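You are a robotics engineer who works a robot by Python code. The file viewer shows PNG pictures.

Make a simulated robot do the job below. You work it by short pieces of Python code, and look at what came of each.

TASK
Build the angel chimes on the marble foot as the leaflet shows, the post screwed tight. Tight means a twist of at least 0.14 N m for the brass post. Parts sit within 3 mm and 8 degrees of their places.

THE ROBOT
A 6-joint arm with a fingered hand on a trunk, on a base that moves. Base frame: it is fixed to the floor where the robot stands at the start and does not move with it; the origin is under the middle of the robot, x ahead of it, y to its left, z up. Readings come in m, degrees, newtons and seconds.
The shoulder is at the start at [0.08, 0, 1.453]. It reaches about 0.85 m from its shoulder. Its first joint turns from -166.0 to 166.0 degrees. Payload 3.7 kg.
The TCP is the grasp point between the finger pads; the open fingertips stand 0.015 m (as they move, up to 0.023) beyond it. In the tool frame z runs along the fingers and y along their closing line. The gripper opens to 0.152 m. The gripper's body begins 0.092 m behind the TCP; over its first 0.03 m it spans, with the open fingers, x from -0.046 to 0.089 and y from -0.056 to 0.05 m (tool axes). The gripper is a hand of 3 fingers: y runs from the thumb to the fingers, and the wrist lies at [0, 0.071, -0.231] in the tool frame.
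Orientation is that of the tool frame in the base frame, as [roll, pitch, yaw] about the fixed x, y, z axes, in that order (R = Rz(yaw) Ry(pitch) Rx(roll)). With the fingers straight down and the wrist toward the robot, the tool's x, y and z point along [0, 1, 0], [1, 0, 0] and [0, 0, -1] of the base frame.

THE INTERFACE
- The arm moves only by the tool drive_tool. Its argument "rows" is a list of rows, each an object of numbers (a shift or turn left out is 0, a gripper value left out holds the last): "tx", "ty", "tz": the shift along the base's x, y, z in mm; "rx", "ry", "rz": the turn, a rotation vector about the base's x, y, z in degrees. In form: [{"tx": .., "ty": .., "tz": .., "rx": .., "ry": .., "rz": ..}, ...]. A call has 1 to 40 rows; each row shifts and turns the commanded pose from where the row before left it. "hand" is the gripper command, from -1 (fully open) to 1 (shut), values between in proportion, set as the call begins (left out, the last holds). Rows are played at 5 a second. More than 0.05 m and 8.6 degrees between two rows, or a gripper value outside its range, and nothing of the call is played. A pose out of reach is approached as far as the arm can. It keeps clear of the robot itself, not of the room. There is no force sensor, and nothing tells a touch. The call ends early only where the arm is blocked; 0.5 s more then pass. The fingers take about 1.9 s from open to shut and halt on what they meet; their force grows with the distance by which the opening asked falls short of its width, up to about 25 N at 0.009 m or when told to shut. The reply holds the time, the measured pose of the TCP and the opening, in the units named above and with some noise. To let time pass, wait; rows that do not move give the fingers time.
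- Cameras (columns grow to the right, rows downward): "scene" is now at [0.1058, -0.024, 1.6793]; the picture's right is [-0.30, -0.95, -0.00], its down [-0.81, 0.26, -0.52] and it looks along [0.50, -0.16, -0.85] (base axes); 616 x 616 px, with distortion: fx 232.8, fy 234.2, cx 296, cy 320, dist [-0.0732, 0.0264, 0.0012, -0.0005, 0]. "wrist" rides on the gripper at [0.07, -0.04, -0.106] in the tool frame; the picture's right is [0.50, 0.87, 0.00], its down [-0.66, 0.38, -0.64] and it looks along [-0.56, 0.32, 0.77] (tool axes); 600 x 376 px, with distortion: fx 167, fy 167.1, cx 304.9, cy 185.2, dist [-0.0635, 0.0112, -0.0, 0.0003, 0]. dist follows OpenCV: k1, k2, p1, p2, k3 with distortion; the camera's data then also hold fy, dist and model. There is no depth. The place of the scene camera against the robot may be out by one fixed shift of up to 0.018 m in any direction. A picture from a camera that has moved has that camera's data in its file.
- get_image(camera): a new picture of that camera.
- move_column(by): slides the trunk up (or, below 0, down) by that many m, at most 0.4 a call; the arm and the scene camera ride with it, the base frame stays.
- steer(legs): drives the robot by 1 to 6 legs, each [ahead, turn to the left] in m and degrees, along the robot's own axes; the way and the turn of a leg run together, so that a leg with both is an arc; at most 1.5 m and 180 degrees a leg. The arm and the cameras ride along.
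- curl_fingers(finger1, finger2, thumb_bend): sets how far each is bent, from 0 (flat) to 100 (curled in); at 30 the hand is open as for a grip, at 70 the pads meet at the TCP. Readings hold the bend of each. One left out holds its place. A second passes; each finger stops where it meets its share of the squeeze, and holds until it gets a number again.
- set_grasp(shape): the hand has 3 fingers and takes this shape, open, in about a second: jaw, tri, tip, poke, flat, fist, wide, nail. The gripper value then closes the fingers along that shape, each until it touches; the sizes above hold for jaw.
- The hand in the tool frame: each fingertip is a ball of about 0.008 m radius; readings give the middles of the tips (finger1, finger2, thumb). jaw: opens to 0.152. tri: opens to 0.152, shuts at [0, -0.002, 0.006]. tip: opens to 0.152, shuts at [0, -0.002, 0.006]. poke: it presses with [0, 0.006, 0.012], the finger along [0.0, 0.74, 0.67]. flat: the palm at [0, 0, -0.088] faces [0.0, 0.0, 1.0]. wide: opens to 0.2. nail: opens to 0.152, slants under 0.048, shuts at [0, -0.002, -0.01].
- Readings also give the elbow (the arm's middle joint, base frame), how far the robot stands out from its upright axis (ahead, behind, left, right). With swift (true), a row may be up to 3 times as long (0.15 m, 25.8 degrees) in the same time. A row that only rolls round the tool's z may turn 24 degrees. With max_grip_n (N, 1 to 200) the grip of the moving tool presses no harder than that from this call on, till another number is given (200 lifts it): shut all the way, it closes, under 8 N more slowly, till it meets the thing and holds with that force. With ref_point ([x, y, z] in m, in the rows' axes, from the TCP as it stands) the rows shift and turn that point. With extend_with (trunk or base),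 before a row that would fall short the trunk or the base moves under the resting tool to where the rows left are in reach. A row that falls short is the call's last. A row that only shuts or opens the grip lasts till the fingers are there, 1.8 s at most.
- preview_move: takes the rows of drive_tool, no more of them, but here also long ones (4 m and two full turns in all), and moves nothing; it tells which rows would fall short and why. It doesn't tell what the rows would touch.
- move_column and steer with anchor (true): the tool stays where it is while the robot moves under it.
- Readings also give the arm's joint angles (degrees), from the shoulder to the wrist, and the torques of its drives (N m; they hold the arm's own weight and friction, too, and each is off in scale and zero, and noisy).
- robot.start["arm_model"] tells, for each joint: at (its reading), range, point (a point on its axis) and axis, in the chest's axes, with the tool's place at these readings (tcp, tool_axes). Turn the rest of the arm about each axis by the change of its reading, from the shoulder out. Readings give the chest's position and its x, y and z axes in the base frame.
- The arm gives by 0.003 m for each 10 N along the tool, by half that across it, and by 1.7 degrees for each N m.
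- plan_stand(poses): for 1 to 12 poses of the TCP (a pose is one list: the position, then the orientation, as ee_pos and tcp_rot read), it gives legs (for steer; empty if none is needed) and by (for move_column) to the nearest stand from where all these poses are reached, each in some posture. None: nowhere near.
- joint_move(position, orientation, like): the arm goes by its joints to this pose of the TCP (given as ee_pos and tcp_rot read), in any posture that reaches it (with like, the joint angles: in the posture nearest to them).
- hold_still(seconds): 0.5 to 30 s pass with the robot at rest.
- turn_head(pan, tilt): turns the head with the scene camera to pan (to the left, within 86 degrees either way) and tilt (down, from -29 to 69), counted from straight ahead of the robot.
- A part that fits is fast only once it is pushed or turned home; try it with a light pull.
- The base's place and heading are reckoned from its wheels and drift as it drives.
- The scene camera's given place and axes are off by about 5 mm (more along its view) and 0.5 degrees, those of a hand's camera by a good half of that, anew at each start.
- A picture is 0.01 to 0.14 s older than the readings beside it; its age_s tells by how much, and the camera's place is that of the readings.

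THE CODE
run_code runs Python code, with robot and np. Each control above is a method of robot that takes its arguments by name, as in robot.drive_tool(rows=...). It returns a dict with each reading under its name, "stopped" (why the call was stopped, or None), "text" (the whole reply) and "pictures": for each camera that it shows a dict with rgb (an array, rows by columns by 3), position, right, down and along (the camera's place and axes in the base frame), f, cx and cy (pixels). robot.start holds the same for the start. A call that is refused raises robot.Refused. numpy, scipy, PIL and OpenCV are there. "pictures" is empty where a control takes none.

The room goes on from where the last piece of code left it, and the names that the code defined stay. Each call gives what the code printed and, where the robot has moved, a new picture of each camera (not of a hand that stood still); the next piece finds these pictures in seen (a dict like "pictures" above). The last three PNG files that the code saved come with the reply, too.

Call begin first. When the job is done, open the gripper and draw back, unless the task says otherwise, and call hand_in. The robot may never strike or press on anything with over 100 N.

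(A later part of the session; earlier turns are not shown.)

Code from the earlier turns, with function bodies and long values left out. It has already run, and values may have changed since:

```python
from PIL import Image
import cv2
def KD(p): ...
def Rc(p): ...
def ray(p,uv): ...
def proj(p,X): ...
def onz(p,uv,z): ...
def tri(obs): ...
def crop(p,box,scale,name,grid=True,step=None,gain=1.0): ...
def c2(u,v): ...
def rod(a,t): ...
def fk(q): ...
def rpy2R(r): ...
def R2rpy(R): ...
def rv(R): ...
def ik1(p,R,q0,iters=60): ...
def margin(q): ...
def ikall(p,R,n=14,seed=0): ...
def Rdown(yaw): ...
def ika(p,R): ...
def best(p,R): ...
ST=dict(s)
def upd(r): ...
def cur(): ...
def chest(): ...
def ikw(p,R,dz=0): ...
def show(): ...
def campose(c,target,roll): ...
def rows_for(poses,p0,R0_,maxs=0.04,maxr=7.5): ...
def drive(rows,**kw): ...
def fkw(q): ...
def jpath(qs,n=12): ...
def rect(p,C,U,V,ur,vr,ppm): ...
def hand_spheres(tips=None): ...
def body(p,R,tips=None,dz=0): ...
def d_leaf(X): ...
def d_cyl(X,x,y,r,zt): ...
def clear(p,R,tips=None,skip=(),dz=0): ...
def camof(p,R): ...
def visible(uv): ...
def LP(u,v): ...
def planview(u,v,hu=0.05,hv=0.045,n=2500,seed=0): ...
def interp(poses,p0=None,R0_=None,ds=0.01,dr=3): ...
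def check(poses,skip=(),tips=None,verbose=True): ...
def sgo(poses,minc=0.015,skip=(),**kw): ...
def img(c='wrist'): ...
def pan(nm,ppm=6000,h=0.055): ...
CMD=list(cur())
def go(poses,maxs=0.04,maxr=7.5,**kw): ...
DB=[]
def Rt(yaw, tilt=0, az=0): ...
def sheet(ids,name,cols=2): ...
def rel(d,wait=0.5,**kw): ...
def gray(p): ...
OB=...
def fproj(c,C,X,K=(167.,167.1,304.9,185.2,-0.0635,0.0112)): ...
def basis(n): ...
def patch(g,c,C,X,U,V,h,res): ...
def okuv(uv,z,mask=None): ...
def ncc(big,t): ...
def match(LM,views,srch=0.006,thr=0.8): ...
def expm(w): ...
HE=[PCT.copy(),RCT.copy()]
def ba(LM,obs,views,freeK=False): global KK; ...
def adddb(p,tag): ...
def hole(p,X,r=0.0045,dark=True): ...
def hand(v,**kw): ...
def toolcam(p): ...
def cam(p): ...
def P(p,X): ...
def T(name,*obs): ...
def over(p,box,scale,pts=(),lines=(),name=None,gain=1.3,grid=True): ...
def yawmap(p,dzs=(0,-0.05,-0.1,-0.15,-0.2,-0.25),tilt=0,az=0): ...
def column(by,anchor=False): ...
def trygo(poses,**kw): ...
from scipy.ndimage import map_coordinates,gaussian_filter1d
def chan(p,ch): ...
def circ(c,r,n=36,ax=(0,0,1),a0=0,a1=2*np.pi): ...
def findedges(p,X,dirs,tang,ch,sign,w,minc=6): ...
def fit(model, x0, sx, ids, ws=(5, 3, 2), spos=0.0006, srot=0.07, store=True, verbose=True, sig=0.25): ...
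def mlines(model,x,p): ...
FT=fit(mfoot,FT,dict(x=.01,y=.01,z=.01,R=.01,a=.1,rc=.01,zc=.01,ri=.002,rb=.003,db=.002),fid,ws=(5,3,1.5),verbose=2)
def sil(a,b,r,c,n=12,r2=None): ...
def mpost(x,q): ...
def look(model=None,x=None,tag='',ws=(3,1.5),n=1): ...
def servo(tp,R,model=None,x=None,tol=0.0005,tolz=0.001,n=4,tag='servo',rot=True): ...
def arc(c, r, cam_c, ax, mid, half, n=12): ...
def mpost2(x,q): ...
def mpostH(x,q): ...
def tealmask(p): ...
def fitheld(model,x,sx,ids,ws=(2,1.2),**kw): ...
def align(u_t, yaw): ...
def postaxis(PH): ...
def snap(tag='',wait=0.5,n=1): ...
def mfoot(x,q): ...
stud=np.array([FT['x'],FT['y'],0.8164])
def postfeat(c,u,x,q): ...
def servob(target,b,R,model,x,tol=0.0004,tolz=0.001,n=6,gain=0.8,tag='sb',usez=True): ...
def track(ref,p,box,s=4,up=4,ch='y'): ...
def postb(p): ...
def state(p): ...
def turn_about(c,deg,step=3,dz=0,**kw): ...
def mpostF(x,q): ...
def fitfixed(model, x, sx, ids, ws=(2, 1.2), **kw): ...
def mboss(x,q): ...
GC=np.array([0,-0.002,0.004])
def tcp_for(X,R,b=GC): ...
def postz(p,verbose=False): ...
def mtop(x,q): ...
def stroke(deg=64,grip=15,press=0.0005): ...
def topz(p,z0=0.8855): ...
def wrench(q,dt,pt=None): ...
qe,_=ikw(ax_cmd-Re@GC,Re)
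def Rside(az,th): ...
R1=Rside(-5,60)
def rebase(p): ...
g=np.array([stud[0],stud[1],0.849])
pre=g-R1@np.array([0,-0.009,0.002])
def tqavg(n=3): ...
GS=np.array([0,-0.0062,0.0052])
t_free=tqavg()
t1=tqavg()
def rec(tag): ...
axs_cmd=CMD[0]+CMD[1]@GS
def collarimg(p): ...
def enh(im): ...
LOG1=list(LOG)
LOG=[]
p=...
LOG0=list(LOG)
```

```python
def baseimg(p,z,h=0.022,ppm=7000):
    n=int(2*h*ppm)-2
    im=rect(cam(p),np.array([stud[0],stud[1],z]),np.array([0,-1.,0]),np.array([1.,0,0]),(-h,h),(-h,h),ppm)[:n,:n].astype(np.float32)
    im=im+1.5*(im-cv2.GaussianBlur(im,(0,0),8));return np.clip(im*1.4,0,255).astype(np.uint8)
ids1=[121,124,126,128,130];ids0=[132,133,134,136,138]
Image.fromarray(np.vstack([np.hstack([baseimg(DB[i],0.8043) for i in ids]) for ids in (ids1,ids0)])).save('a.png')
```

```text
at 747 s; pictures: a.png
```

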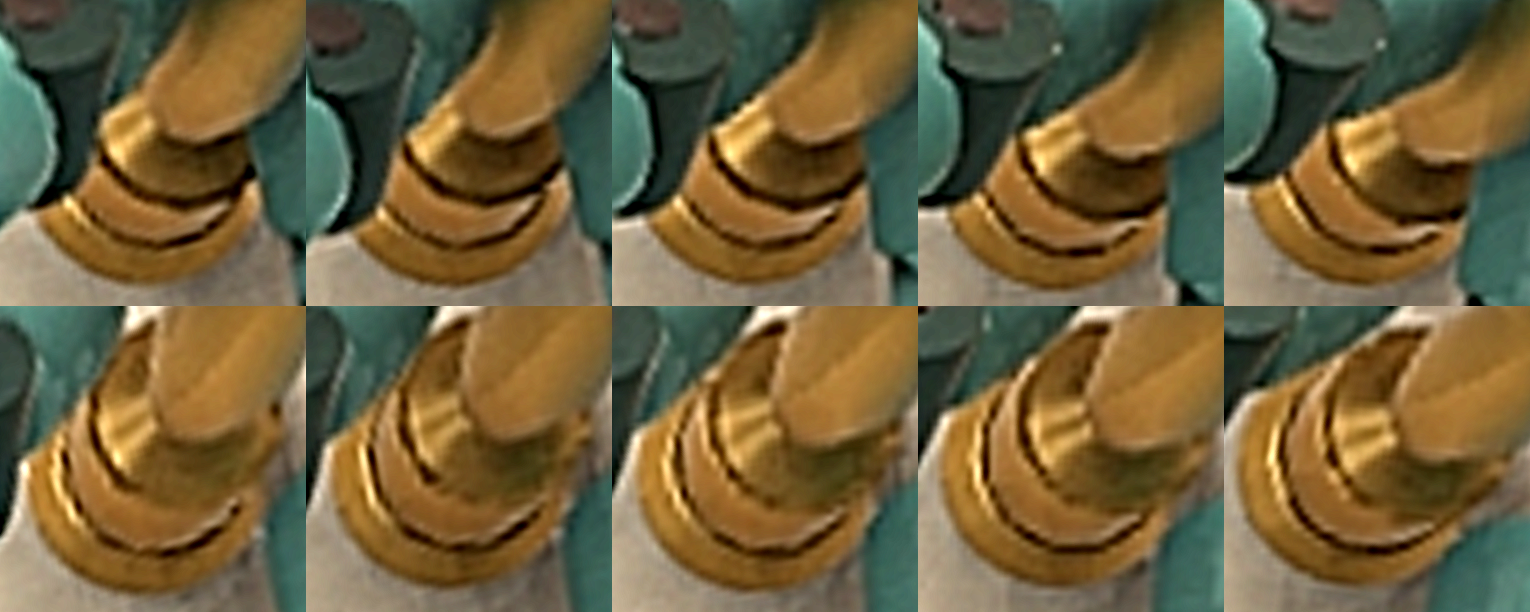

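```python
def darkline(p,z=0.8043,half=62):
    c=np.array([stud[0],stud[1],z]);w=p['c']-c;a0=np.arctan2(w[1],w[0]);ph=a0+np.radians(np.arange(-half,half+.1,1.5))
    rr=np.arange(0.0105,0.0155,0.0001)
    X=c+np.stack([np.cos(ph)[:,None]*rr,np.sin(ph)[:,None]*rr,0*ph[:,None]*rr],-1)
    uv=P(p,X);I=map_coordinates(chan(p,'y'),[uv[...,1],uv[...,0]],order=3)
    D2=gaussian_filter1d(I,6,axis=1,order=2,mode='nearest');k=np.argmax(D2[:,5:-5],1)+5
    i=np.arange(len(k));a,b,c_=D2[i,k-1],D2[i,k],D2[i,k+1]
    return ph,rr[k]+1e-4*.5*(a-c_)/(a-2*b+c_-1e-9),b
def phase(p,N,**kw):
    ph,r,w=darkline(p,**kw);t=ph-ph.mean()
    A=np.c_[np.ones_like(t),t,t**2,t**3,np.cos(N*ph),np.sin(N*ph)];W=np.clip(w/np.median(w),0,1)
    for it in range(4):
        x=np.linalg.lstsq(A*W[:,None],r*W,rcond=None)[0];e=r-A@x;W=np.clip(w/np.median(w),0,1)/np.sqrt(1+(e/1.5e-4)**2)
    return np.degrees(np.arctan2(x[5],x[4]))/N%(360/N),np.hypot(x[4],x[5])*1e3,np.median(np.abs(e))*1e3
for N in (8,10,12,14,16):
    print(N,[tuple(np.round(phase(DB[i],N)[:2],2).tolist()) for i in range(131,139)])
for i in range(118,139): print(i,DB[i]['tag'],np.round(phase(DB[i],12),2))
```

```text
8 [(17.13, 0.03), (18.01, 0.12), (23.82, 0.1), (19.15, 0.06), (20.87, 0.1), (40.43, 0.01), (37.2, 0.13), (37.16, 0.16)]
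10 [(26.66, 0.03), (0.1, 0.08), (5.79, 0.08), (24.01, 0.05), (31.68, 0.04), (26.28, 0.1), (13.53, 0.11), (11.6, 0.12)]
12 [(1.04, 0.0), (22.68, 0.05), (21.53, 0.14), (18.76, 0.08), (15.65, 0.1), (12.75, 0.08), (19.88, 0.12), (13.51, 0.05)]
14 [(14.26, 0.06), (25.6, 0.08), (12.84, 0.11), (15.39, 0.1), (17.21, 0.04), (19.43, 0.05), (5.93, 0.1), (2.96, 0.08)]
16 [(2.9, 0.05), (15.19, 0.09), (15.21, 0.05), (9.22, 0.02), (10.87, 0.08), (11.62, 0.03), (12.98, 0.06), (5.18, 0.02)]
118 sb [3.36 0.07 0.04]
119 sb [4.33 0.06 0.08]
120 sb [28.11  0.11  0.06]
121  [3.17 0.06 0.07]
122 sb [26.81  0.08  0.05]
123 sb [8.2  0.05 0.09]
124 g0 [28.05  0.13  0.07]
125 t0 [27.85  0.1   0.07]
126 t1 [25.25  0.07  0.08]
127 t2 [20.91  0.11  0.13]
128 t3 [22.95  0.11  0.13]
129 t4 [19.93  0.14  0.11]
130 t5 [15.49  0.09  0.1 ]
131 open [1.04 0.   0.06]
132 f0 [22.68  0.05  0.08]
133 f1 [21.53  0.14  0.06]
134 f2 [18.76  0.08  0.09]
135 f3 [15.65  0.1   0.05]
136 f4 [12.75  0.08  0.05]
137 f5 [19.88  0.12  0.09]
138 f6 [13.51  0.05  0.08]
at 747 s; pictures: none, as the robot has not moved
```

```python
def wristM(q,dt,gc=GC):
    c,A=chest();Pq,Q,pts,axs=fk(np.array(q,float));r=Pq+Q@gc-pts[4];r/=np.linalg.norm(r)
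    k=np.linalg.solve(axs[3:].T,r)      # M.r = k . tau
    return k,k@np.array(dt)[4:],A@r
SD=np.array([[0.15,0.93,-0.02,0.67,-0.15,0.14,0.03],[0.56,0.32,-0.04,0.48,-0.39,-0.08,-0.02],[0.31,-0.55,-0.03,-0.39,-0.23,-0.65,-0.17],
[0.59,-0.7,-0.05,-0.17,-0.35,-0.5,-0.18],[0.83,1.26,0.01,0.46,-0.54,0.13,0.02],[1.2,1.97,0.,0.38,-0.83,0.23,0.06],[1.14,-0.93,-0.16,-0.53,-0.58,-0.97,-0.29],[0.33,-1.02,-0.1,-0.06,-0.19,-0.58,-0.18],
[1.35,2.95,0.07,0.86,-0.95,0.26,0.06],[2.35,2.58,0.1,0.52,-1.39,0.19,0.],[0.71,2.69,0.08,0.89,-0.66,-0.29,-0.1],[1.26,-0.84,-0.02,-0.71,-0.7,-1.16,-0.35],[2.02,4.88,-0.1,1.84,-1.52,0.48,0.12],[0.73,2.6,0.12,0.94,-0.56,0.32,0.08],[2.18,0.4,-0.04,-0.03,-1.39,-0.44,-0.17],[2.04,4.95,-0.11,1.18,-1.58,-0.19,-0.13],[1.67,2.97,0.13,0.95,-1.1,0.25,0.06],[0.33,4.24,-0.01,1.47,-0.43,0.7,0.19],
[1.67,2.33,0.06,0.56,-1.15,0.08,0.],[0.81,0.62,0.02,-0.06,-0.45,-0.53,-0.17],[0.8,-1.23,0.11,-0.94,-0.51,-1.21,-0.36],[2.22,1.17,0.02,0.03,-1.31,0.11,-0.02],[1.3,1.14,-0.03,0.19,-0.74,0.32,0.07],[2.59,-0.92,-0.05,-0.75,-1.3,-0.04,-0.05],[1.85,-0.27,0.,-0.18,-1.13,0.17,0.02],[1.5,3.07,0.16,0.74,-1.1,0.26,0.11],[1.28,4.28,0.11,2.1,-0.95,2.02,0.57],[0.65,4.37,0.02,2.08,-0.6,2.24,0.63]])
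k,_,r_=wristM(qe,SD[0]);print(k,r_)
print((SD[:,4:]@k).round(3))
co=np.linalg.lstsq(SD[:24,4:6],SD[:24,6],rcond=None)[0];print(co,((SD[:,6]-SD[:,4:6]@co)*k[2]).round(3))
for a,b in zip(LOG1,LOG0): print(a[0],wristM(a[1],a[2]-b[2],GS))
```

```text
[-0.0474 -0.3844  0.9231] [ 0.0203 -0.2955 -0.9551]
[-0.019  0.031  0.104  0.043 -0.006  0.006  0.133  0.066  0.    -0.007  0.05   0.156 -0.002 -0.023  0.078  0.028  0.011 -0.073  0.024  0.068  0.157  0.001
 -0.023  0.031  0.007  0.054 -0.205 -0.251]
[0.0279 0.2906] [-0.006  0.013  0.023 -0.023 -0.003  0.015  0.007 -0.006  0.01  -0.015  0.002  0.006  0.021  0.002 -0.003 -0.028  0.017 -0.001  0.008 -0.003  0.005 -0.014
 -0.002 -0.002  0.002  0.06   0.009 -0.004]
g0 (array([0.3539, 0.1982, 0.7692]), np.float64(0.03769376312418991), array([ 0.8479,  0.2397, -0.4729]))
t0 (array([0.3526, 0.2214, 0.7434]), np.float64(0.1048955313781966), array([ 0.8607,  0.1781, -0.4769]))
t1 (array([0.3543, 0.2388, 0.7199]), np.float64(0.15175623930032678), array([ 0.8717,  0.1234, -0.4742]))
t2 (array([0.3524, 0.2625, 0.6961]), np.float64(0.157761168969713), array([ 0.8794,  0.0581, -0.4724]))
t3 (array([0.3397, 0.2875, 0.6854]), np.float64(0.18435836325017002), array([ 0.8796, -0.0018, -0.4757]))
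t4 (array([0.3203, 0.3123, 0.6813]), np.float64(0.17210416924110553), array([ 0.877 , -0.0653, -0.4761]))
t5 (array([0.2866, 0.3352, 0.6929]), np.float64(0.17133899826929125), array([ 0.8712, -0.1263, -0.4743]))
at 747 s; pictures: none, as the robot has not moved
```

```python
PAIRS=[]
def side_stroke(deg=20):
    turn_about(axs_cmd,deg,step=4)
    hand(1,max_grip_n=7);hand(1,max_grip_n=25)
    turn_about(axs_cmd,-deg,step=2);tl=tqavg(2);ql=np.array(ST['joint angles'])
    hand(0.6);t0=tqavg(2)
    hand(1,max_grip_n=7);hand(1,max_grip_n=25);tu=tqavg(2)
    hand(0.55);t00=tqavg(2)
    PAIRS.append((ql,tl-t0,tu-t00))
    p=snap('ss');x=fit(mfoot,FT,dict(x=.003,y=.003,a=.1),[p['id']],verbose=False)
    print('   twisted',(tl-t0).round(2),round(wristM(ql,tl-t0,GS)[1],3),'| plain',(tu-t00).round(2),round(wristM(ql,tu-t00,GS)[1],3),'foot',round((x['x']-FT['x'])*1e3,1),round((x['y']-FT['y'])*1e3,1),np.degrees(x['a']-FT['a']).round(2),'post in tool',(p['Rt'].T@(g-p['t'])*1e3).round(1))
for k in range(5): side_stroke(24)
```

```text
139 ss ee [ 0.7861 -0.4517  0.8502] err mm [ 0.9 -5.3 -4. ] deg [0.18 0.01 0.06] chest [ 0.1185 -0.3549  1.3053]
   twisted [-1.5   4.79 -0.1   1.56  0.56  0.4  -0.1 ] 0.225 | plain [-1.52  0.53  0.04  0.03  0.49 -0.4   0.01] 0.009 foot 0.3 0.1 -0.21 post in tool [ 0.6 -6.8  4.5]
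140 ss ee [ 0.7865 -0.4525  0.8487] err mm [ 1.3 -6.1 -5.5] deg [0.23 0.1  0.16] chest [ 0.1186 -0.3544  1.3054]
   twisted [-1.06  3.54  0.01  0.92  0.51  0.29 -0.03] 0.225 | plain [-1.6   0.85  0.03  0.32  0.49 -0.35  0.01] 0.027 foot 0.5 -0.1 -0.06 post in tool [ 1.8 -6.9  4.2]
141 ss ee [ 0.7868 -0.4513  0.851 ] err mm [ 1.6 -4.9 -3.2] deg [-0.01 -0.22  0.07] chest [ 0.1183 -0.3546  1.3064]
   twisted [-1.42  2.94  0.01  1.18  0.62  0.18  0.05] 0.274 | plain [-1.66  0.57  0.04  0.19  0.52 -0.41  0.04] 0.037 foot 1.0 0.5 -0.22 post in tool [ 0.8 -6.3  4.4]
142 ss ee [ 0.7859 -0.4514  0.848 ] err mm [ 0.7 -5.  -6.2] deg [ 0.13 -0.07  0.06] chest [ 0.1178 -0.3549  1.306 ]
   twisted [-2.2   4.26  0.07  1.41  0.84  0.12 -0.03] 0.258 | plain [-1.74  2.35  0.    1.09  0.48 -0.09 -0.15] 0.0 foot 0.7 0.5 -0.2 post in tool [ 1.6 -5.9  4.2]
143 ss ee [ 0.785  -0.4516  0.849 ] err mm [-0.2 -5.2 -5.2] deg [0.14 0.04 0.07] chest [ 0.119  -0.3544  1.3058]
   twisted [-1.05  3.55  0.04  1.04  0.54  0.31 -0.01] 0.246 | plain [-1.88  1.27 -0.03  0.9   0.62 -0.33 -0.03] 0.043 foot 0.3 0.5 -0.39 post in tool [ 1.5 -7.3  5.1]
at 834 s; pictures: scene, wrist
```

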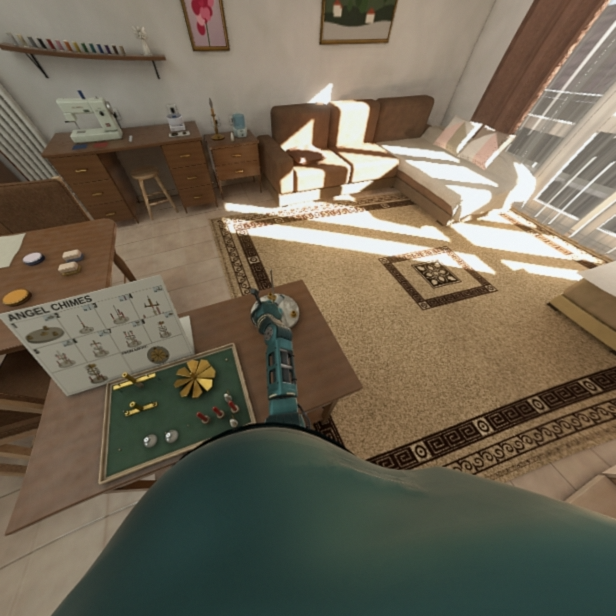

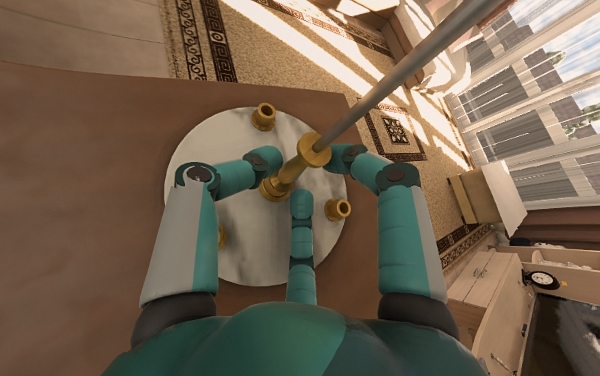

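```python
dtw=np.mean([a[1]-a[2] for a in PAIRS],0);print('twist wrench',wrench(PAIRS[-1][0],dtw,g).round(2))
hand(0.3,max_grip_n=200)
p=look(mfoot,FT);rebase(p)
Rn=CMD[1];hz=Rn[:,2]*[1,1,0];hz/=np.linalg.norm(hz)
sgo([(CMD[0]+Rn[:,1]*0.003,Rn),(CMD[0]+Rn[:,1]*0.003-hz*0.04+[0,0,0.005],Rn),(CMD[0]-hz*0.09+[0,0,0.05],Rn)],skip=('post','collar'),minc=0.006,maxs=0.012)
OB['post']=(stud[0],stud[1],0.004,1.021);OB['collar']=(stud[0],stud[1],0.013,0.886)
sgo([(np.array([0.66,-0.43,0.98]),Rn)])
p=snap('foot2');FT=fit(mfoot,FT,dict(x=.001,y=.001,a=.01),[131,132,134,136,138,141,142,143,p['id']],store=False)
for n,pp_ in dict(c1=(0.451,-0.161,0.865),c2=(0.456,-0.205,0.865),c3=(0.461,-0.249,0.865),c3up=(0.461,-0.249,0.93)).items(): print(n);yawmap(pp_,(0.15,0.1,0.05,0,-0.05))
for i in (1,2):
    a=FT['a']+i*2*np.pi/3;print('cup',i);yawmap((FT['x']+0.076*np.cos(a),FT['y']+0.076*np.sin(a),0.88),(0.15,0.1,0.05,0,-0.05))
```

```text
twist wrench [ 6.03 -0.86  0.28  0.14  0.23 -0.27]
144  ee [ 0.785  -0.4516  0.849 ] err mm [-0.2 -5.2 -5.2] deg [0.14 0.04 0.07] chest [ 0.119  -0.3544  1.3058]
clear 0.013 foot margin 39.3 jump 2.8 q_end [  9.   1.   0. 108.  26. -45.  85.]
clear 0.070 post margin 18.2 jump 2.4 q_end [ 15.  -1.   0. 129.  27. -64.  89.]
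145 foot2 ee [ 0.6597 -0.431   0.9779] err mm [-0.3 -1.  -2.1] deg [ 0.09 -0.14 -0.1 ] chest [ 0.119  -0.3544  1.3058]
edges 801 med px 0.105 x=0.7937(0.20) y=-0.4472(0.20) a=0.0188(0.63)
c1
  dz 0.15 [[-160, -60], [-45, 60]]
  dz 0.1 [[-145, -65], [-40, 40]]
  dz 0.05 [[-130, -65], [-40, 30]]
  dz 0 [[-120, -65], [-40, 15]]
  dz -0.05 [[-100, -70], [-35, -5]]
c2
  dz 0.15 [[-165, -70], [-50, 50]]
  dz 0.1 [[-150, -70], [-50, 30]]
  dz 0.05 [[-140, -70], [-50, 20]]
  dz 0 [[-125, -75], [-45, 5]]
  dz -0.05 [[-105, -75], [-45, -15]]
c3
  dz 0.15 [[-175, -75], [-60, 40]]
  dz 0.1 [[-160, -80], [-60, 25]]
  dz 0.05 [[-145, -80], [-55, 10]]
  dz 0 [[-130, -80], [-55, -5]]
  dz -0.05 [[-110, -85], [-50, -25]]
c3up
  dz 0.15 [[-155, -80], [-55, 20]]
  dz 0.1 [[-140, -80], [-55, 5]]
  dz 0.05 [[-125, -80], [-55, -10]]
  dz 0 [[-100, -100], [-40, -35]]
  dz -0.05 []
cup 1
  dz 0.15 [[-125, -100], [-85, -65]]
  dz 0.1 [[-155, -105], [-85, -30]]
  dz 0.05 [[-175, -105], [-80, -10]]
  dz 0 [[-190, -105], [-80, 5]]
  dz -0.05 [[-205, -105], [-80, 20]]
cup 2
  dz 0.15 []
  dz 0.1 [[-145, -115], [-95, -70]]
  dz 0.05 [[-170, -115], [-95, -45]]
  dz 0 [[-185, -120], [-95, -30]]
  dz -0.05 [[-195, -120], [-95, -15]]
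at 839 s; pictures: scene, wrist
```

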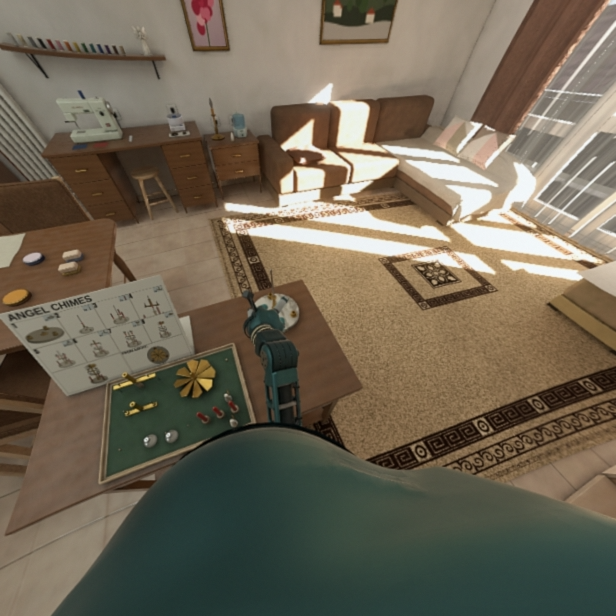

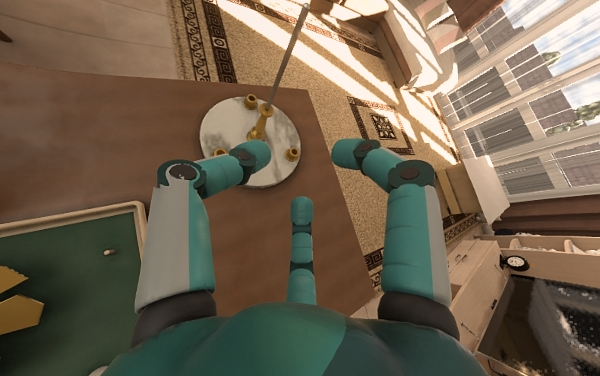

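```python
column(0.05)
q1,_=ikw(np.array([0.56,-0.33,0.97]),Rt(-120));print(q1)
qm=np.array(ST['joint angles']);qm=(qm+q1)/2;qm[1]+=8;qm[5]=-90
path=jpath([qm,q1]);print(np.array([a for a,b in path])[::6])
sgo(path)
n0=len(DB)
for p_,R in [((0.50,-0.26,0.93),Rt(-130)),((0.465,-0.25,0.92),Rt(-125)),((0.46,-0.21,0.92),Rt(-85)),((0.45,-0.16,0.92),Rt(-115)),((0.47,-0.17,0.93),Rt(-160,18,25)),((0.46,-0.2,0.93),Rt(170,35,25))]:
    if trygo([(np.array(p_),R)]): look(None,tag='cand')
sheet(list(range(n0,len(DB))),'a.png')
```

```text
t 841.1 pos [0.6607, -0.43, 1.028] rot [-179.6, -59.9, -29.2] w 0.0536 bend [56.0, 56.0, 56.0] q [15.2, -1.3, 0.0, 128.7, 26.8, -64.5, 89.0] chest [0.1179, -0.3528, 1.3531]
[  -5.2675   12.3372    0.      126.509   -24.4361 -104.9896 -153.0558]
[[ 0.6636 -0.4308  1.0351]
 [ 0.688  -0.4267  1.0765]
 [ 0.7086 -0.4033  1.1125]
 [ 0.7226 -0.3668  1.1353]
 [ 0.728  -0.3262  1.1414]
 [ 0.7225 -0.2905  1.1285]
 [ 0.6996 -0.2676  1.0873]
 [ 0.6677 -0.2615  1.0433]
 [ 0.6299 -0.2731  1.0048]
 [ 0.5905 -0.3     0.9789]]
clear 0.096 post margin 10.0 jump 2.0 q_end [  -5.   12.    0.  127.  -24. -105. -153.]
clear 0.033 c3 margin 5.6 jump 2.2 q_end [ -24.    5.    0.  127.  -38. -109. -131.]
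146 cand ee [ 0.4982 -0.2604  0.9317] err mm [-1.8 -0.4  1.7] deg [-0.12 -0.29 -0.1 ] chest [ 0.1179 -0.3527  1.3532]
clear 0.021 c2 margin 5.6 jump 1.4 q_end [ -29.   -1.    0.  131.  -38. -108. -130.]
147 cand ee [ 0.4624 -0.2512  0.92  ] err mm [-2.6 -1.2  0. ] deg [-0.2  -0.11  0.1 ] chest [ 0.1188 -0.3535  1.3536]
clear 0.020 c2 margin 7.7 jump 2.2 q_end [ -30.   -4.    0.  134.  -18.  -94. -157.]
148 cand ee [ 0.4613 -0.2116  0.9205] err mm [ 1.3 -1.6  0.5] deg [-0.17 -0.32 -0.3 ] chest [ 0.1189 -0.3535  1.3536]
clear 0.020 c1 margin 4.6 jump 3.4 q_end [ -45.    5.    0.  124.  -41. -110. -126.]
149 cand ee [ 0.4477 -0.1607  0.92  ] err mm [-2.3 -0.7  0. ] deg [-0.18  0.08 -0.1 ] chest [ 0.119  -0.3533  1.3536]
clear 0.022 c1 margin -8.7 jump 2.6 q_end [ -45.    4.    0.  126.  -51. -124.  -85.]
path not safe
clear 0.020 c3 margin -10.2 jump 3.4 q_end [ -43.   -7.    0.  136.  -40. -125.  -47.]
path not safe
at 862 s; pictures: scene, wrist, a.png
```

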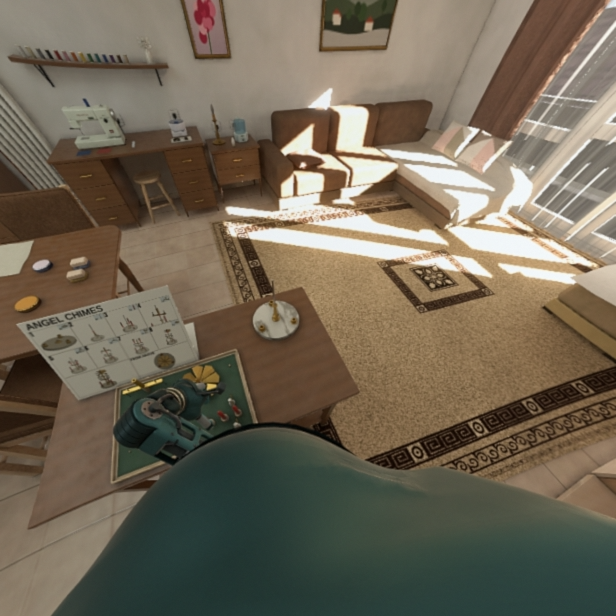

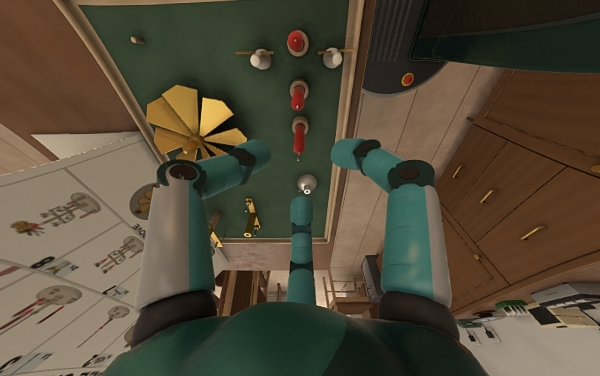

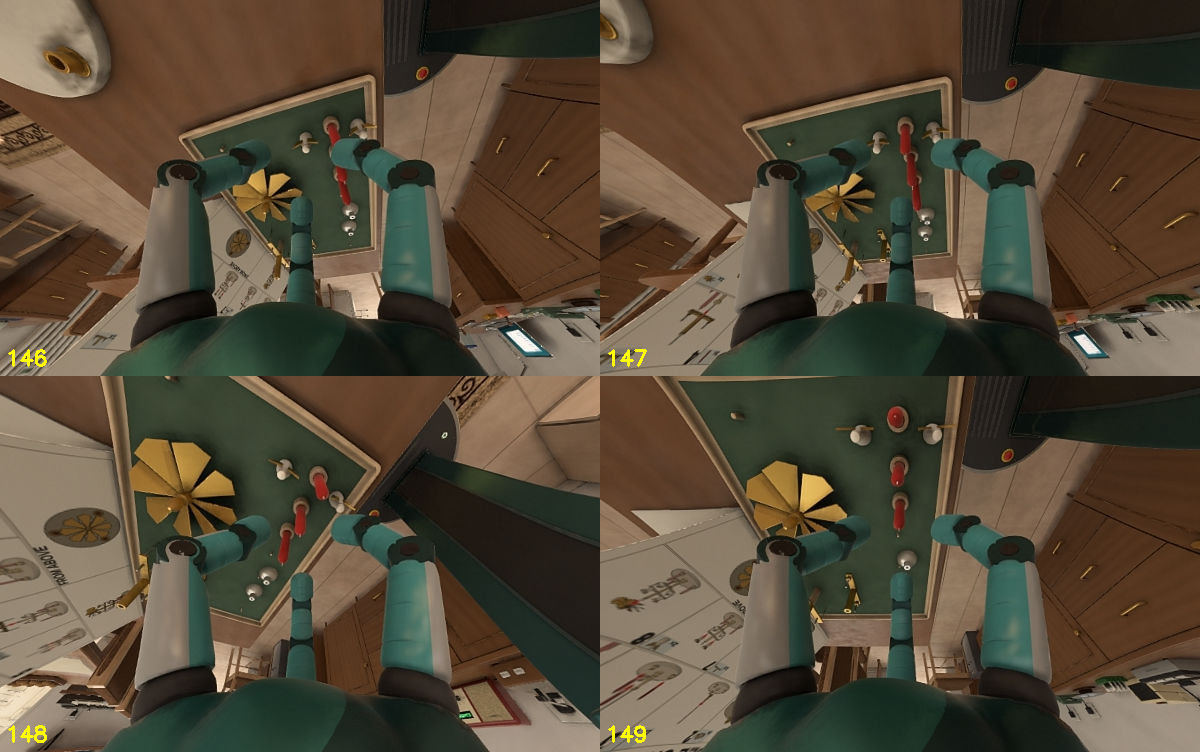

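```python
crop(DB[12],(335,0,480,150),7,'a.png',gain=1.3)
Image.fromarray(np.hstack([crop(DB[149],(230,20,360,200),5.5,None,gain=1.3),crop(DB[148],(235,60,365,240),5.5,None,gain=1.3)])).save('b.png')
crop(DB[6],(215,5,360,125),7,'c.png',gain=1.3);
```

```text
at 862 s; pictures: a.png, b.png, c.png
```

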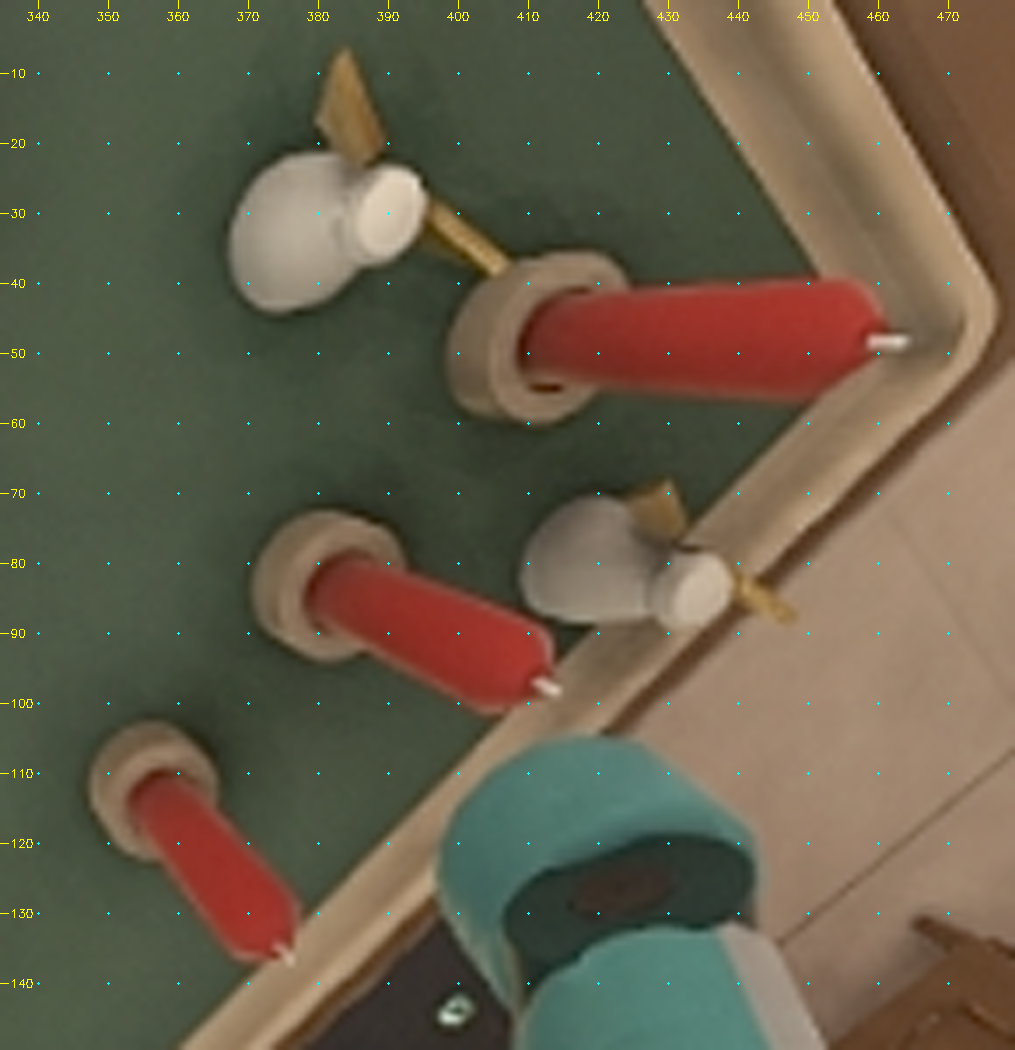

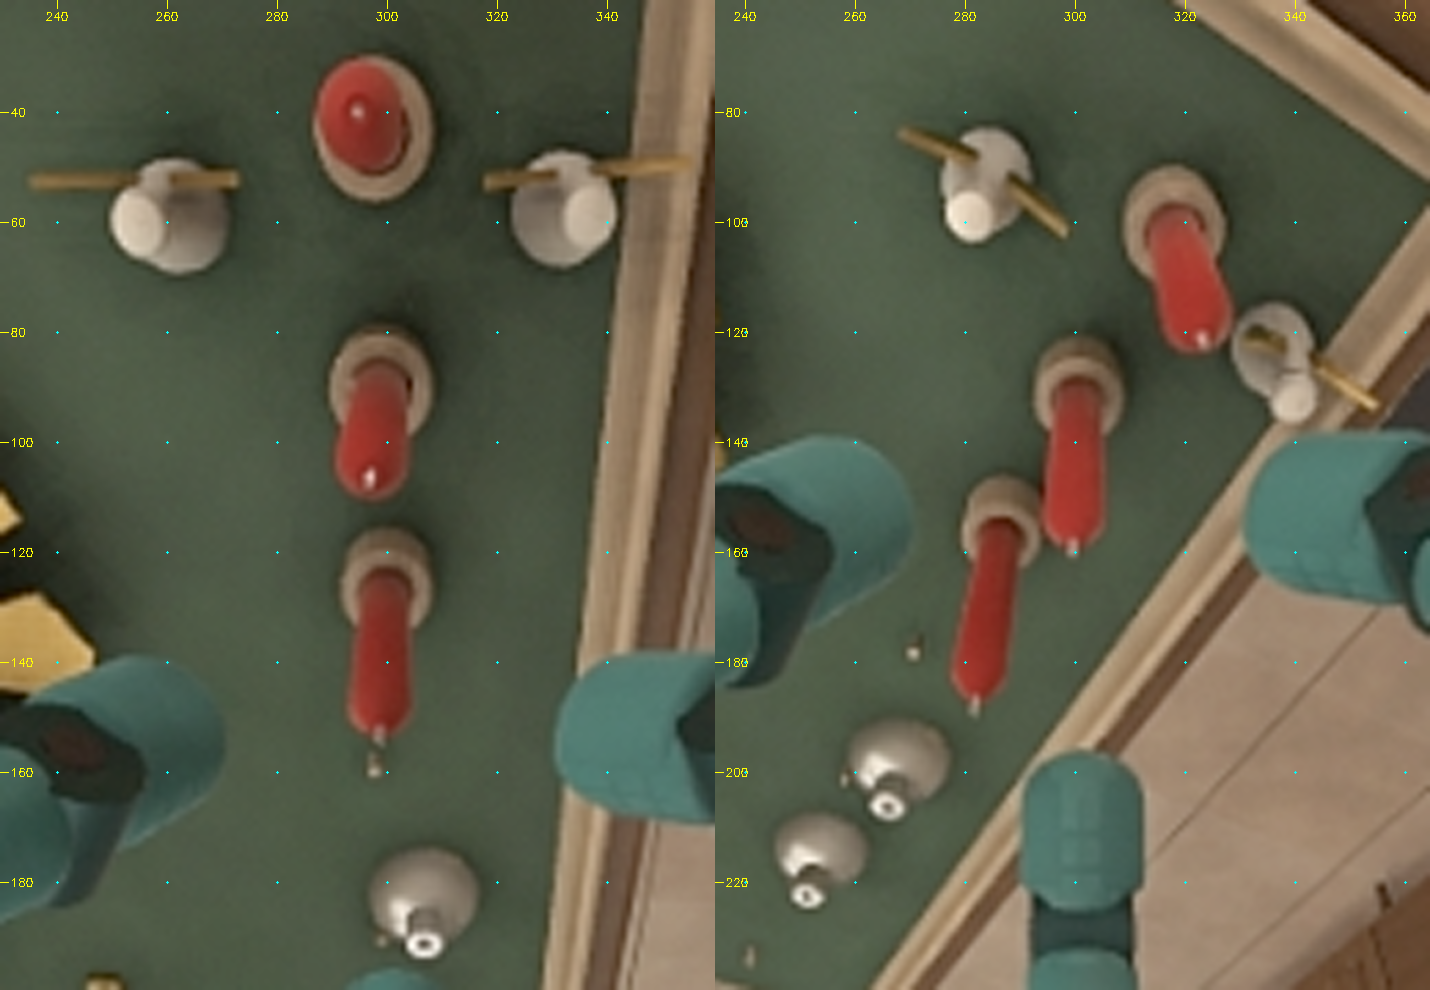

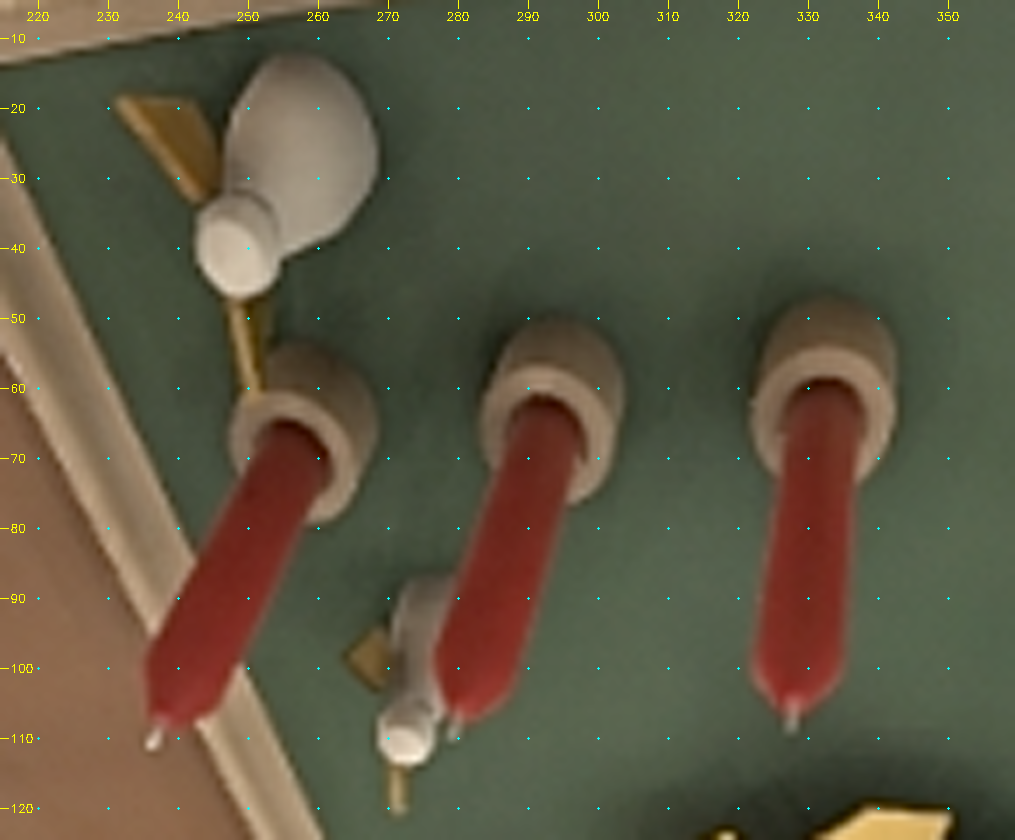

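```python
for p in DB:
    if 't' not in p:
        p['Rt']=p['C']@HE[1].T;p['t']=p['c']-p['Rt']@HE[0]
w1=T('w1',(12,(376,136.5)),(6,(327.6,108)));w2=T('w2',(12,(414,98.3)),(6,(279,109.5)));w3=T('w3',(12,(463.5,48.3)),(6,(236.3,110.8)))
def candfeat(c,u,x,q,a=-0.03,b=0.025):
    u=u/np.linalg.norm(u);return [f+('red',-1) for f in sil(c+u*a,c+u*b,x['r'],q['c'],16)]
def mcand(x,q):
    F=candfeat(np.array([x['x'],x['y'],0.84]),np.array([x['ax'],x['ay'],1.]),x,q)
    F.append(arc([x['hx'],x['hy'],x['hz']],x['hr'],q['c'],(0,0,1),90,40,10)+('r',-1));F.append(arc([x['hx'],x['hy'],x['hz']],x['hr'],q['c'],(0,0,1),-90,40,10)+('r',-1));F.append(arc([x['hx'],x['hy'],x['hz']],x['hr'],q['c'],(0,0,1),0,30,8)+('r',-1))
    return F
for w in (w1,w2,w3):
    x=fitfixed(mcand,dict(x=w[0],y=w[1],ax=0,ay=0,r=0.006,hx=w[0],hy=w[1],hz=0.803,hr=0.0105),dict(x=.003,y=.003,ax=.03,ay=.03,r=.002,hx=.003,hy=.003,hz=.005,hr=.002),[5,6,12,10],ws=(3,2,1.2))
n1=T('w1',(149,(298.6,154)),(148,(281.7,189)));n2=T('w2',(149,(297,107)),(148,(299.6,160)));n3=T('w3',(149,(294.5,39.8)),(148,(323.2,122)))
T('angel1',(12,(434,83.8)),(6,(248.3,40.8)));T('angel2',(12,(390,29.6)),(6,(272.4,110.7)))
T('angel1',(149,(337.3,59)),(148,(339.7,132.2)));T('angel2',(149,(254.3,60)),(148,(280.6,99.2)))
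T('bell2',(149,(306.8,191.3)),(148,(265.8,206.2)))
```

```text
w1 [ 0.4487 -0.1567  0.8745] [[-0.4, 0.3], [-0.5, -0.1]]
w2 [ 0.4536 -0.2014  0.8751] [[-0.3, 0.2], [-0.3, 0.0]]
w3 [ 0.4583 -0.2461  0.875 ] [[-0.8, 0.4], [-0.5, 0.1]]
edges 201 med px 0.151 x=0.4478(0.25) y=-0.1566(0.05) ax=0.0252(11.84) ay=0.0015(2.86) r=0.0059(0.04) hx=0.4491(0.06) hy=-0.1566(0.05) hz=0.8019(0.13) hr=0.0110(0.04)
edges 217 med px 0.141 x=0.4542(0.06) y=-0.2012(0.04) ax=0.0032(3.85) ay=0.0013(2.24) r=0.0059(0.03) hx=0.4537(0.07) hy=-0.2013(0.05) hz=0.8020(0.15) hr=0.0110(0.04)
edges 239 med px 0.134 x=0.4587(0.04) y=-0.2460(0.04) ax=0.0048(2.34) ay=0.0025(2.20) r=0.0058(0.02) hx=0.4584(0.05) hy=-0.2460(0.06) hz=0.8020(0.11) hr=0.0111(0.04)
w1 [ 0.4499 -0.1549  0.8733] [[-0.3, 0.3], [0.3, -0.2]]
w2 [ 0.4542 -0.1996  0.8722] [[-0.3, 0.3], [0.3, -0.1]]
w3 [ 0.4588 -0.2446  0.8719] [[-0.3, 0.4], [0.4, -0.1]]
angel1 [ 0.4194 -0.2373  0.8238] [[-0.6, 0.3], [-0.6, 0.0]]
angel2 [ 0.4983 -0.2291  0.8245] [[-0.5, 0.5], [-0.4, 0.0]]
angel1 [ 0.418  -0.2352  0.8185] [[-0.4, 0.5], [0.4, -0.1]]
angel2 [ 0.4991 -0.2277  0.8247] [[-0.3, 0.5], [0.5, -0.2]]
bell2 [ 0.43   -0.0456  0.8066] [[-0.1, 0.2], [0.2, -0.1]]
at 862 s; pictures: none, as the robot has not moved
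```

```python
CP=np.array([[0.4491,-0.1566],[0.4537,-0.2013],[0.4584,-0.2460]]);CAND=[0,1,2]
def mrow(x,q):
    F=[];c0=CP.mean(0);M=np.array([[1,-x['th']],[x['th'],1]])
    for i in range(3):
        c=c0+M@(CP[i]-c0)+[x['dx'],x['dy']];h=[c[0],c[1],0.802+x['dz']]
        F+=[arc(h,0.011,q['c'],(0,0,1),90,40,10)+('r',-1),arc(h,0.011,q['c'],(0,0,1),-90,40,10)+('r',-1),arc(h,0.011,q['c'],(0,0,1),0,30,8)+('r',-1)]
        if i in CAND: F+=candfeat(np.r_[c,0.84+x['dz']],np.array([0,0,1.]),dict(r=0.0059),q,-0.025,0.018)
    return F
RW=fit(mrow,dict(dx=0.0005,dy=0.0015,dz=0,th=0),dict(dx=.003,dy=.003,dz=.001,th=.01),[146,147,148,149],ws=(2,1.5,1.2),verbose=2)
def cpos(i): 
    c0=CP.mean(0);M=np.array([[1,-RW['th']],[RW['th'],1]]);return c0+M@(CP[i]-c0)+[RW['dx'],RW['dy']]
for i in range(3): OB['c%d'%(i+1)]=(*cpos(i),0.006,0.876)
OB['a1']=(0.4195,-0.236,0.02,0.828);OB['a2']=(0.499,-0.228,0.02,0.828)
def W(w): return 1-w/0.076
GC0=np.array([0,-0.0005,0.006])
hand(W(0.026))
Rg=Rt(-112);X=np.r_[cpos(0),0.848]
p=look(mrow,RW);rebase(p)
sgo([(X+[0,0,0.04]-Rg@GC0,Rg)],minc=0.002)
p=servob(X+[0,0,0.04],GC0,Rg,mrow,RW,tol=0.0015,tolz=0.002)
sgo([(CMD[0]-[0,0,0.04],CMD[1])],skip=('c1',),minc=0.005,maxs=0.012)
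p=servob(X,GC0,Rg,mrow,RW,tol=0.0005,tolz=0.0015);pre=p
hand(W(0.016));hand(W(0.0085));p=look(mrow,RW);print(ST['fingertips'],ST['gripper_width'])
Image.fromarray(np.hstack([over(a,(265,110,340,215),7,[],mlines(mrow,RW,a)) for a in (pre,p)])).save('a.png')
```

```text
edges 625 med px 0.091 dx=0.0015(0.30) dy=0.0010(0.32) dz=-0.0003(0.36) th=-0.0056(0.80)
[[-0.63 -0.4   0.17  0.01 -0.02  0.02]
 [ 0.12  0.35  0.47  0.02 -0.02 -0.02]
 [-0.27  0.17 -0.65 -0.01  0.02  0.04]
 [ 0.74 -0.1   0.11  0.01 -0.08 -0.02]]
150  ee [ 0.4476 -0.1609  0.92  ] err mm [-2.4 -0.9  0. ] deg [-0.09  0.04  0.  ] chest [ 0.1189 -0.3534  1.3536]
clear 0.010 c1 margin 6.4 jump 2.1 q_end [ -45.    3.    0.  120.  -38. -104. -124.]
151 sb ee [ 0.4502 -0.1542  0.8939] err mm [-0.1  1.2 -0.1] deg [-0.02 -0.32 -0.1 ] chest [ 0.1189 -0.3534  1.3536]
   off mm [-0.19 -1.01  0.17] deg [ 0.08  0.36 -0.01]
clear 0.017 c2 margin 12.3 jump 1.7 q_end [ -45.    0.    0.  114.  -37.  -97. -118.]
152 sb ee [ 0.4516 -0.1561  0.8543] err mm [ 1.3 -0.7  0.3] deg [-0.02 -0.32 -0.1 ] chest [ 0.1189 -0.3534  1.3536]
   off mm [-1.26  0.62 -0.89] deg [0.03 0.32 0.  ]
153 sb ee [ 0.4504 -0.156   0.854 ] err mm [ 1.1 -1.1  0.7] deg [-0.02 -0.32 -0.1 ] chest [ 0.1189 -0.3534  1.3536]
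   off mm [-0.15  0.76 -0.07] deg [0.03 0.27 0.01]
154 sb ee [ 0.4495 -0.1547  0.8545] err mm [ 0.3 -0.4  1.3] deg [-0.02 -0.32 -0.1 ] chest [ 0.1189 -0.3535  1.3536]
   off mm [ 0.49 -1.09 -0.35] deg [0.06 0.27 0.03]
155 sb ee [ 0.4524 -0.1546  0.8548] err mm [2.8 0.6 1.8] deg [-0.02 -0.32 -0.1 ] chest [ 0.1189 -0.3534  1.3536]
   off mm [-0.27 -0.53 -0.41] deg [ 0.07  0.28 -0.  ]
156 sb ee [ 0.4515 -0.1552  0.8525] err mm [ 2.1  0.4 -0.1] deg [-0.02 -0.32 -0.1 ] chest [ 0.1189 -0.3534  1.3536]
   off mm [-0.09 -0.08  0.88] deg [ 0.05  0.26 -0.01]
157  ee [ 0.4515 -0.1551  0.8525] err mm [ 2.1  0.5 -0.1] deg [-0.02 -0.32 -0.1 ] chest [ 0.1189 -0.3534  1.3536]
[[0.0092, 0.0046, 0.0047], [-0.0087, 0.005, 0.0035], [-0.0003, -0.0133, 0.0041]] 0.0155
at 873 s; pictures: scene, wrist, a.png
```

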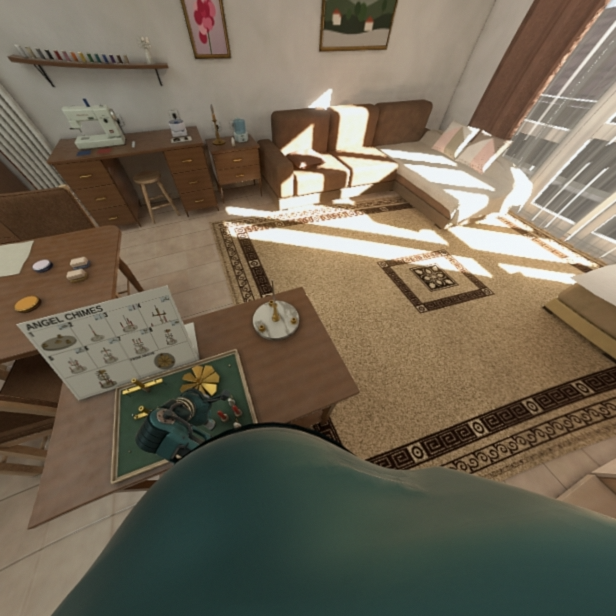

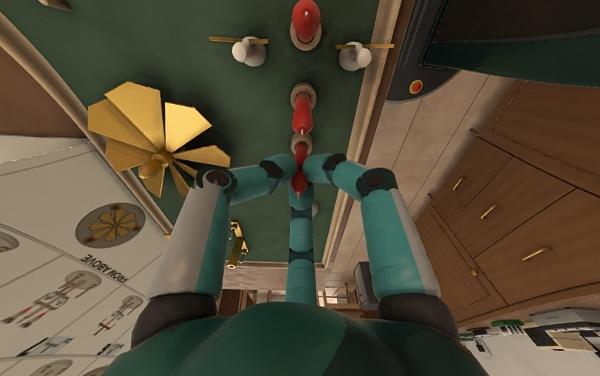

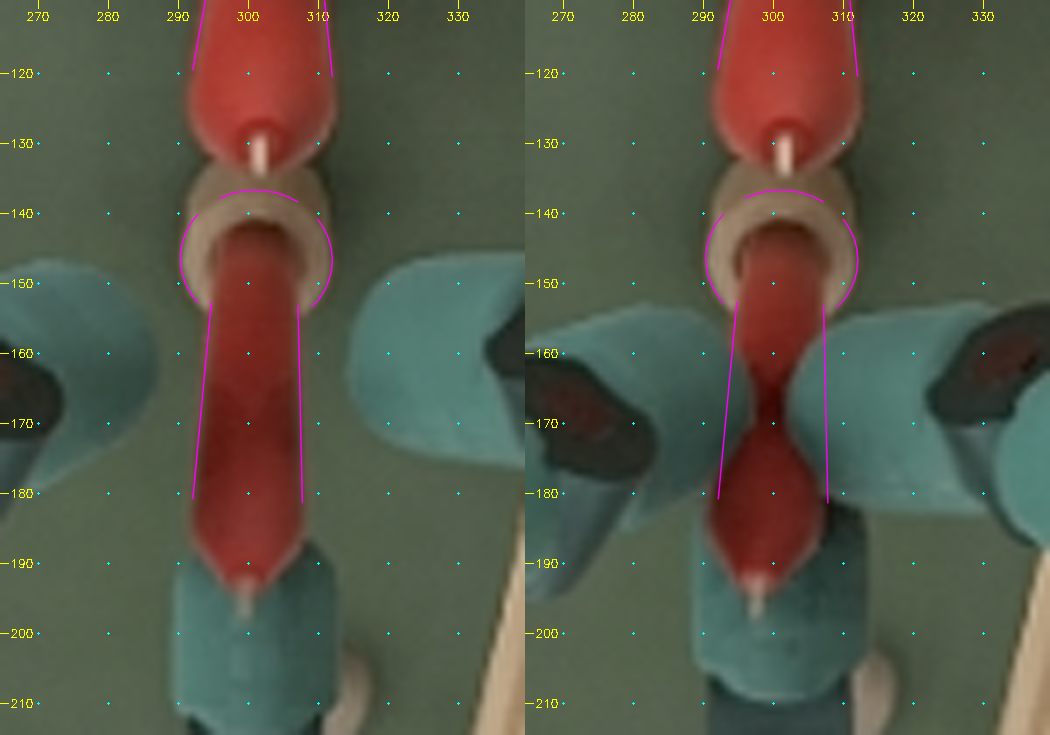

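```python
go([(CMD[0]+[0,0,0.022],CMD[1])],maxs=0.003)
go([(CMD[0]+[0,0,0.03],CMD[1])],maxs=0.01)
CAND=[1,2]
go([(CMD[0]+[0.03,0.03,0.0],CMD[1])],maxs=0.01)
p=look(None,n=3);print(ST['fingertips'])
over(p,(275,120,325,210),12,[],[],'a.png');
```

```text
158  ee [ 0.4803 -0.1263  0.9065] err mm [ 0.9 -0.7  1.9] deg [-0.02 -0.32 -0.  ] chest [ 0.1189 -0.3534  1.3536]
[[0.0092, 0.0046, 0.0047], [-0.0087, 0.005, 0.0035], [-0.0003, -0.0133, 0.0041]]
at 878 s; pictures: scene, wrist, a.png
```

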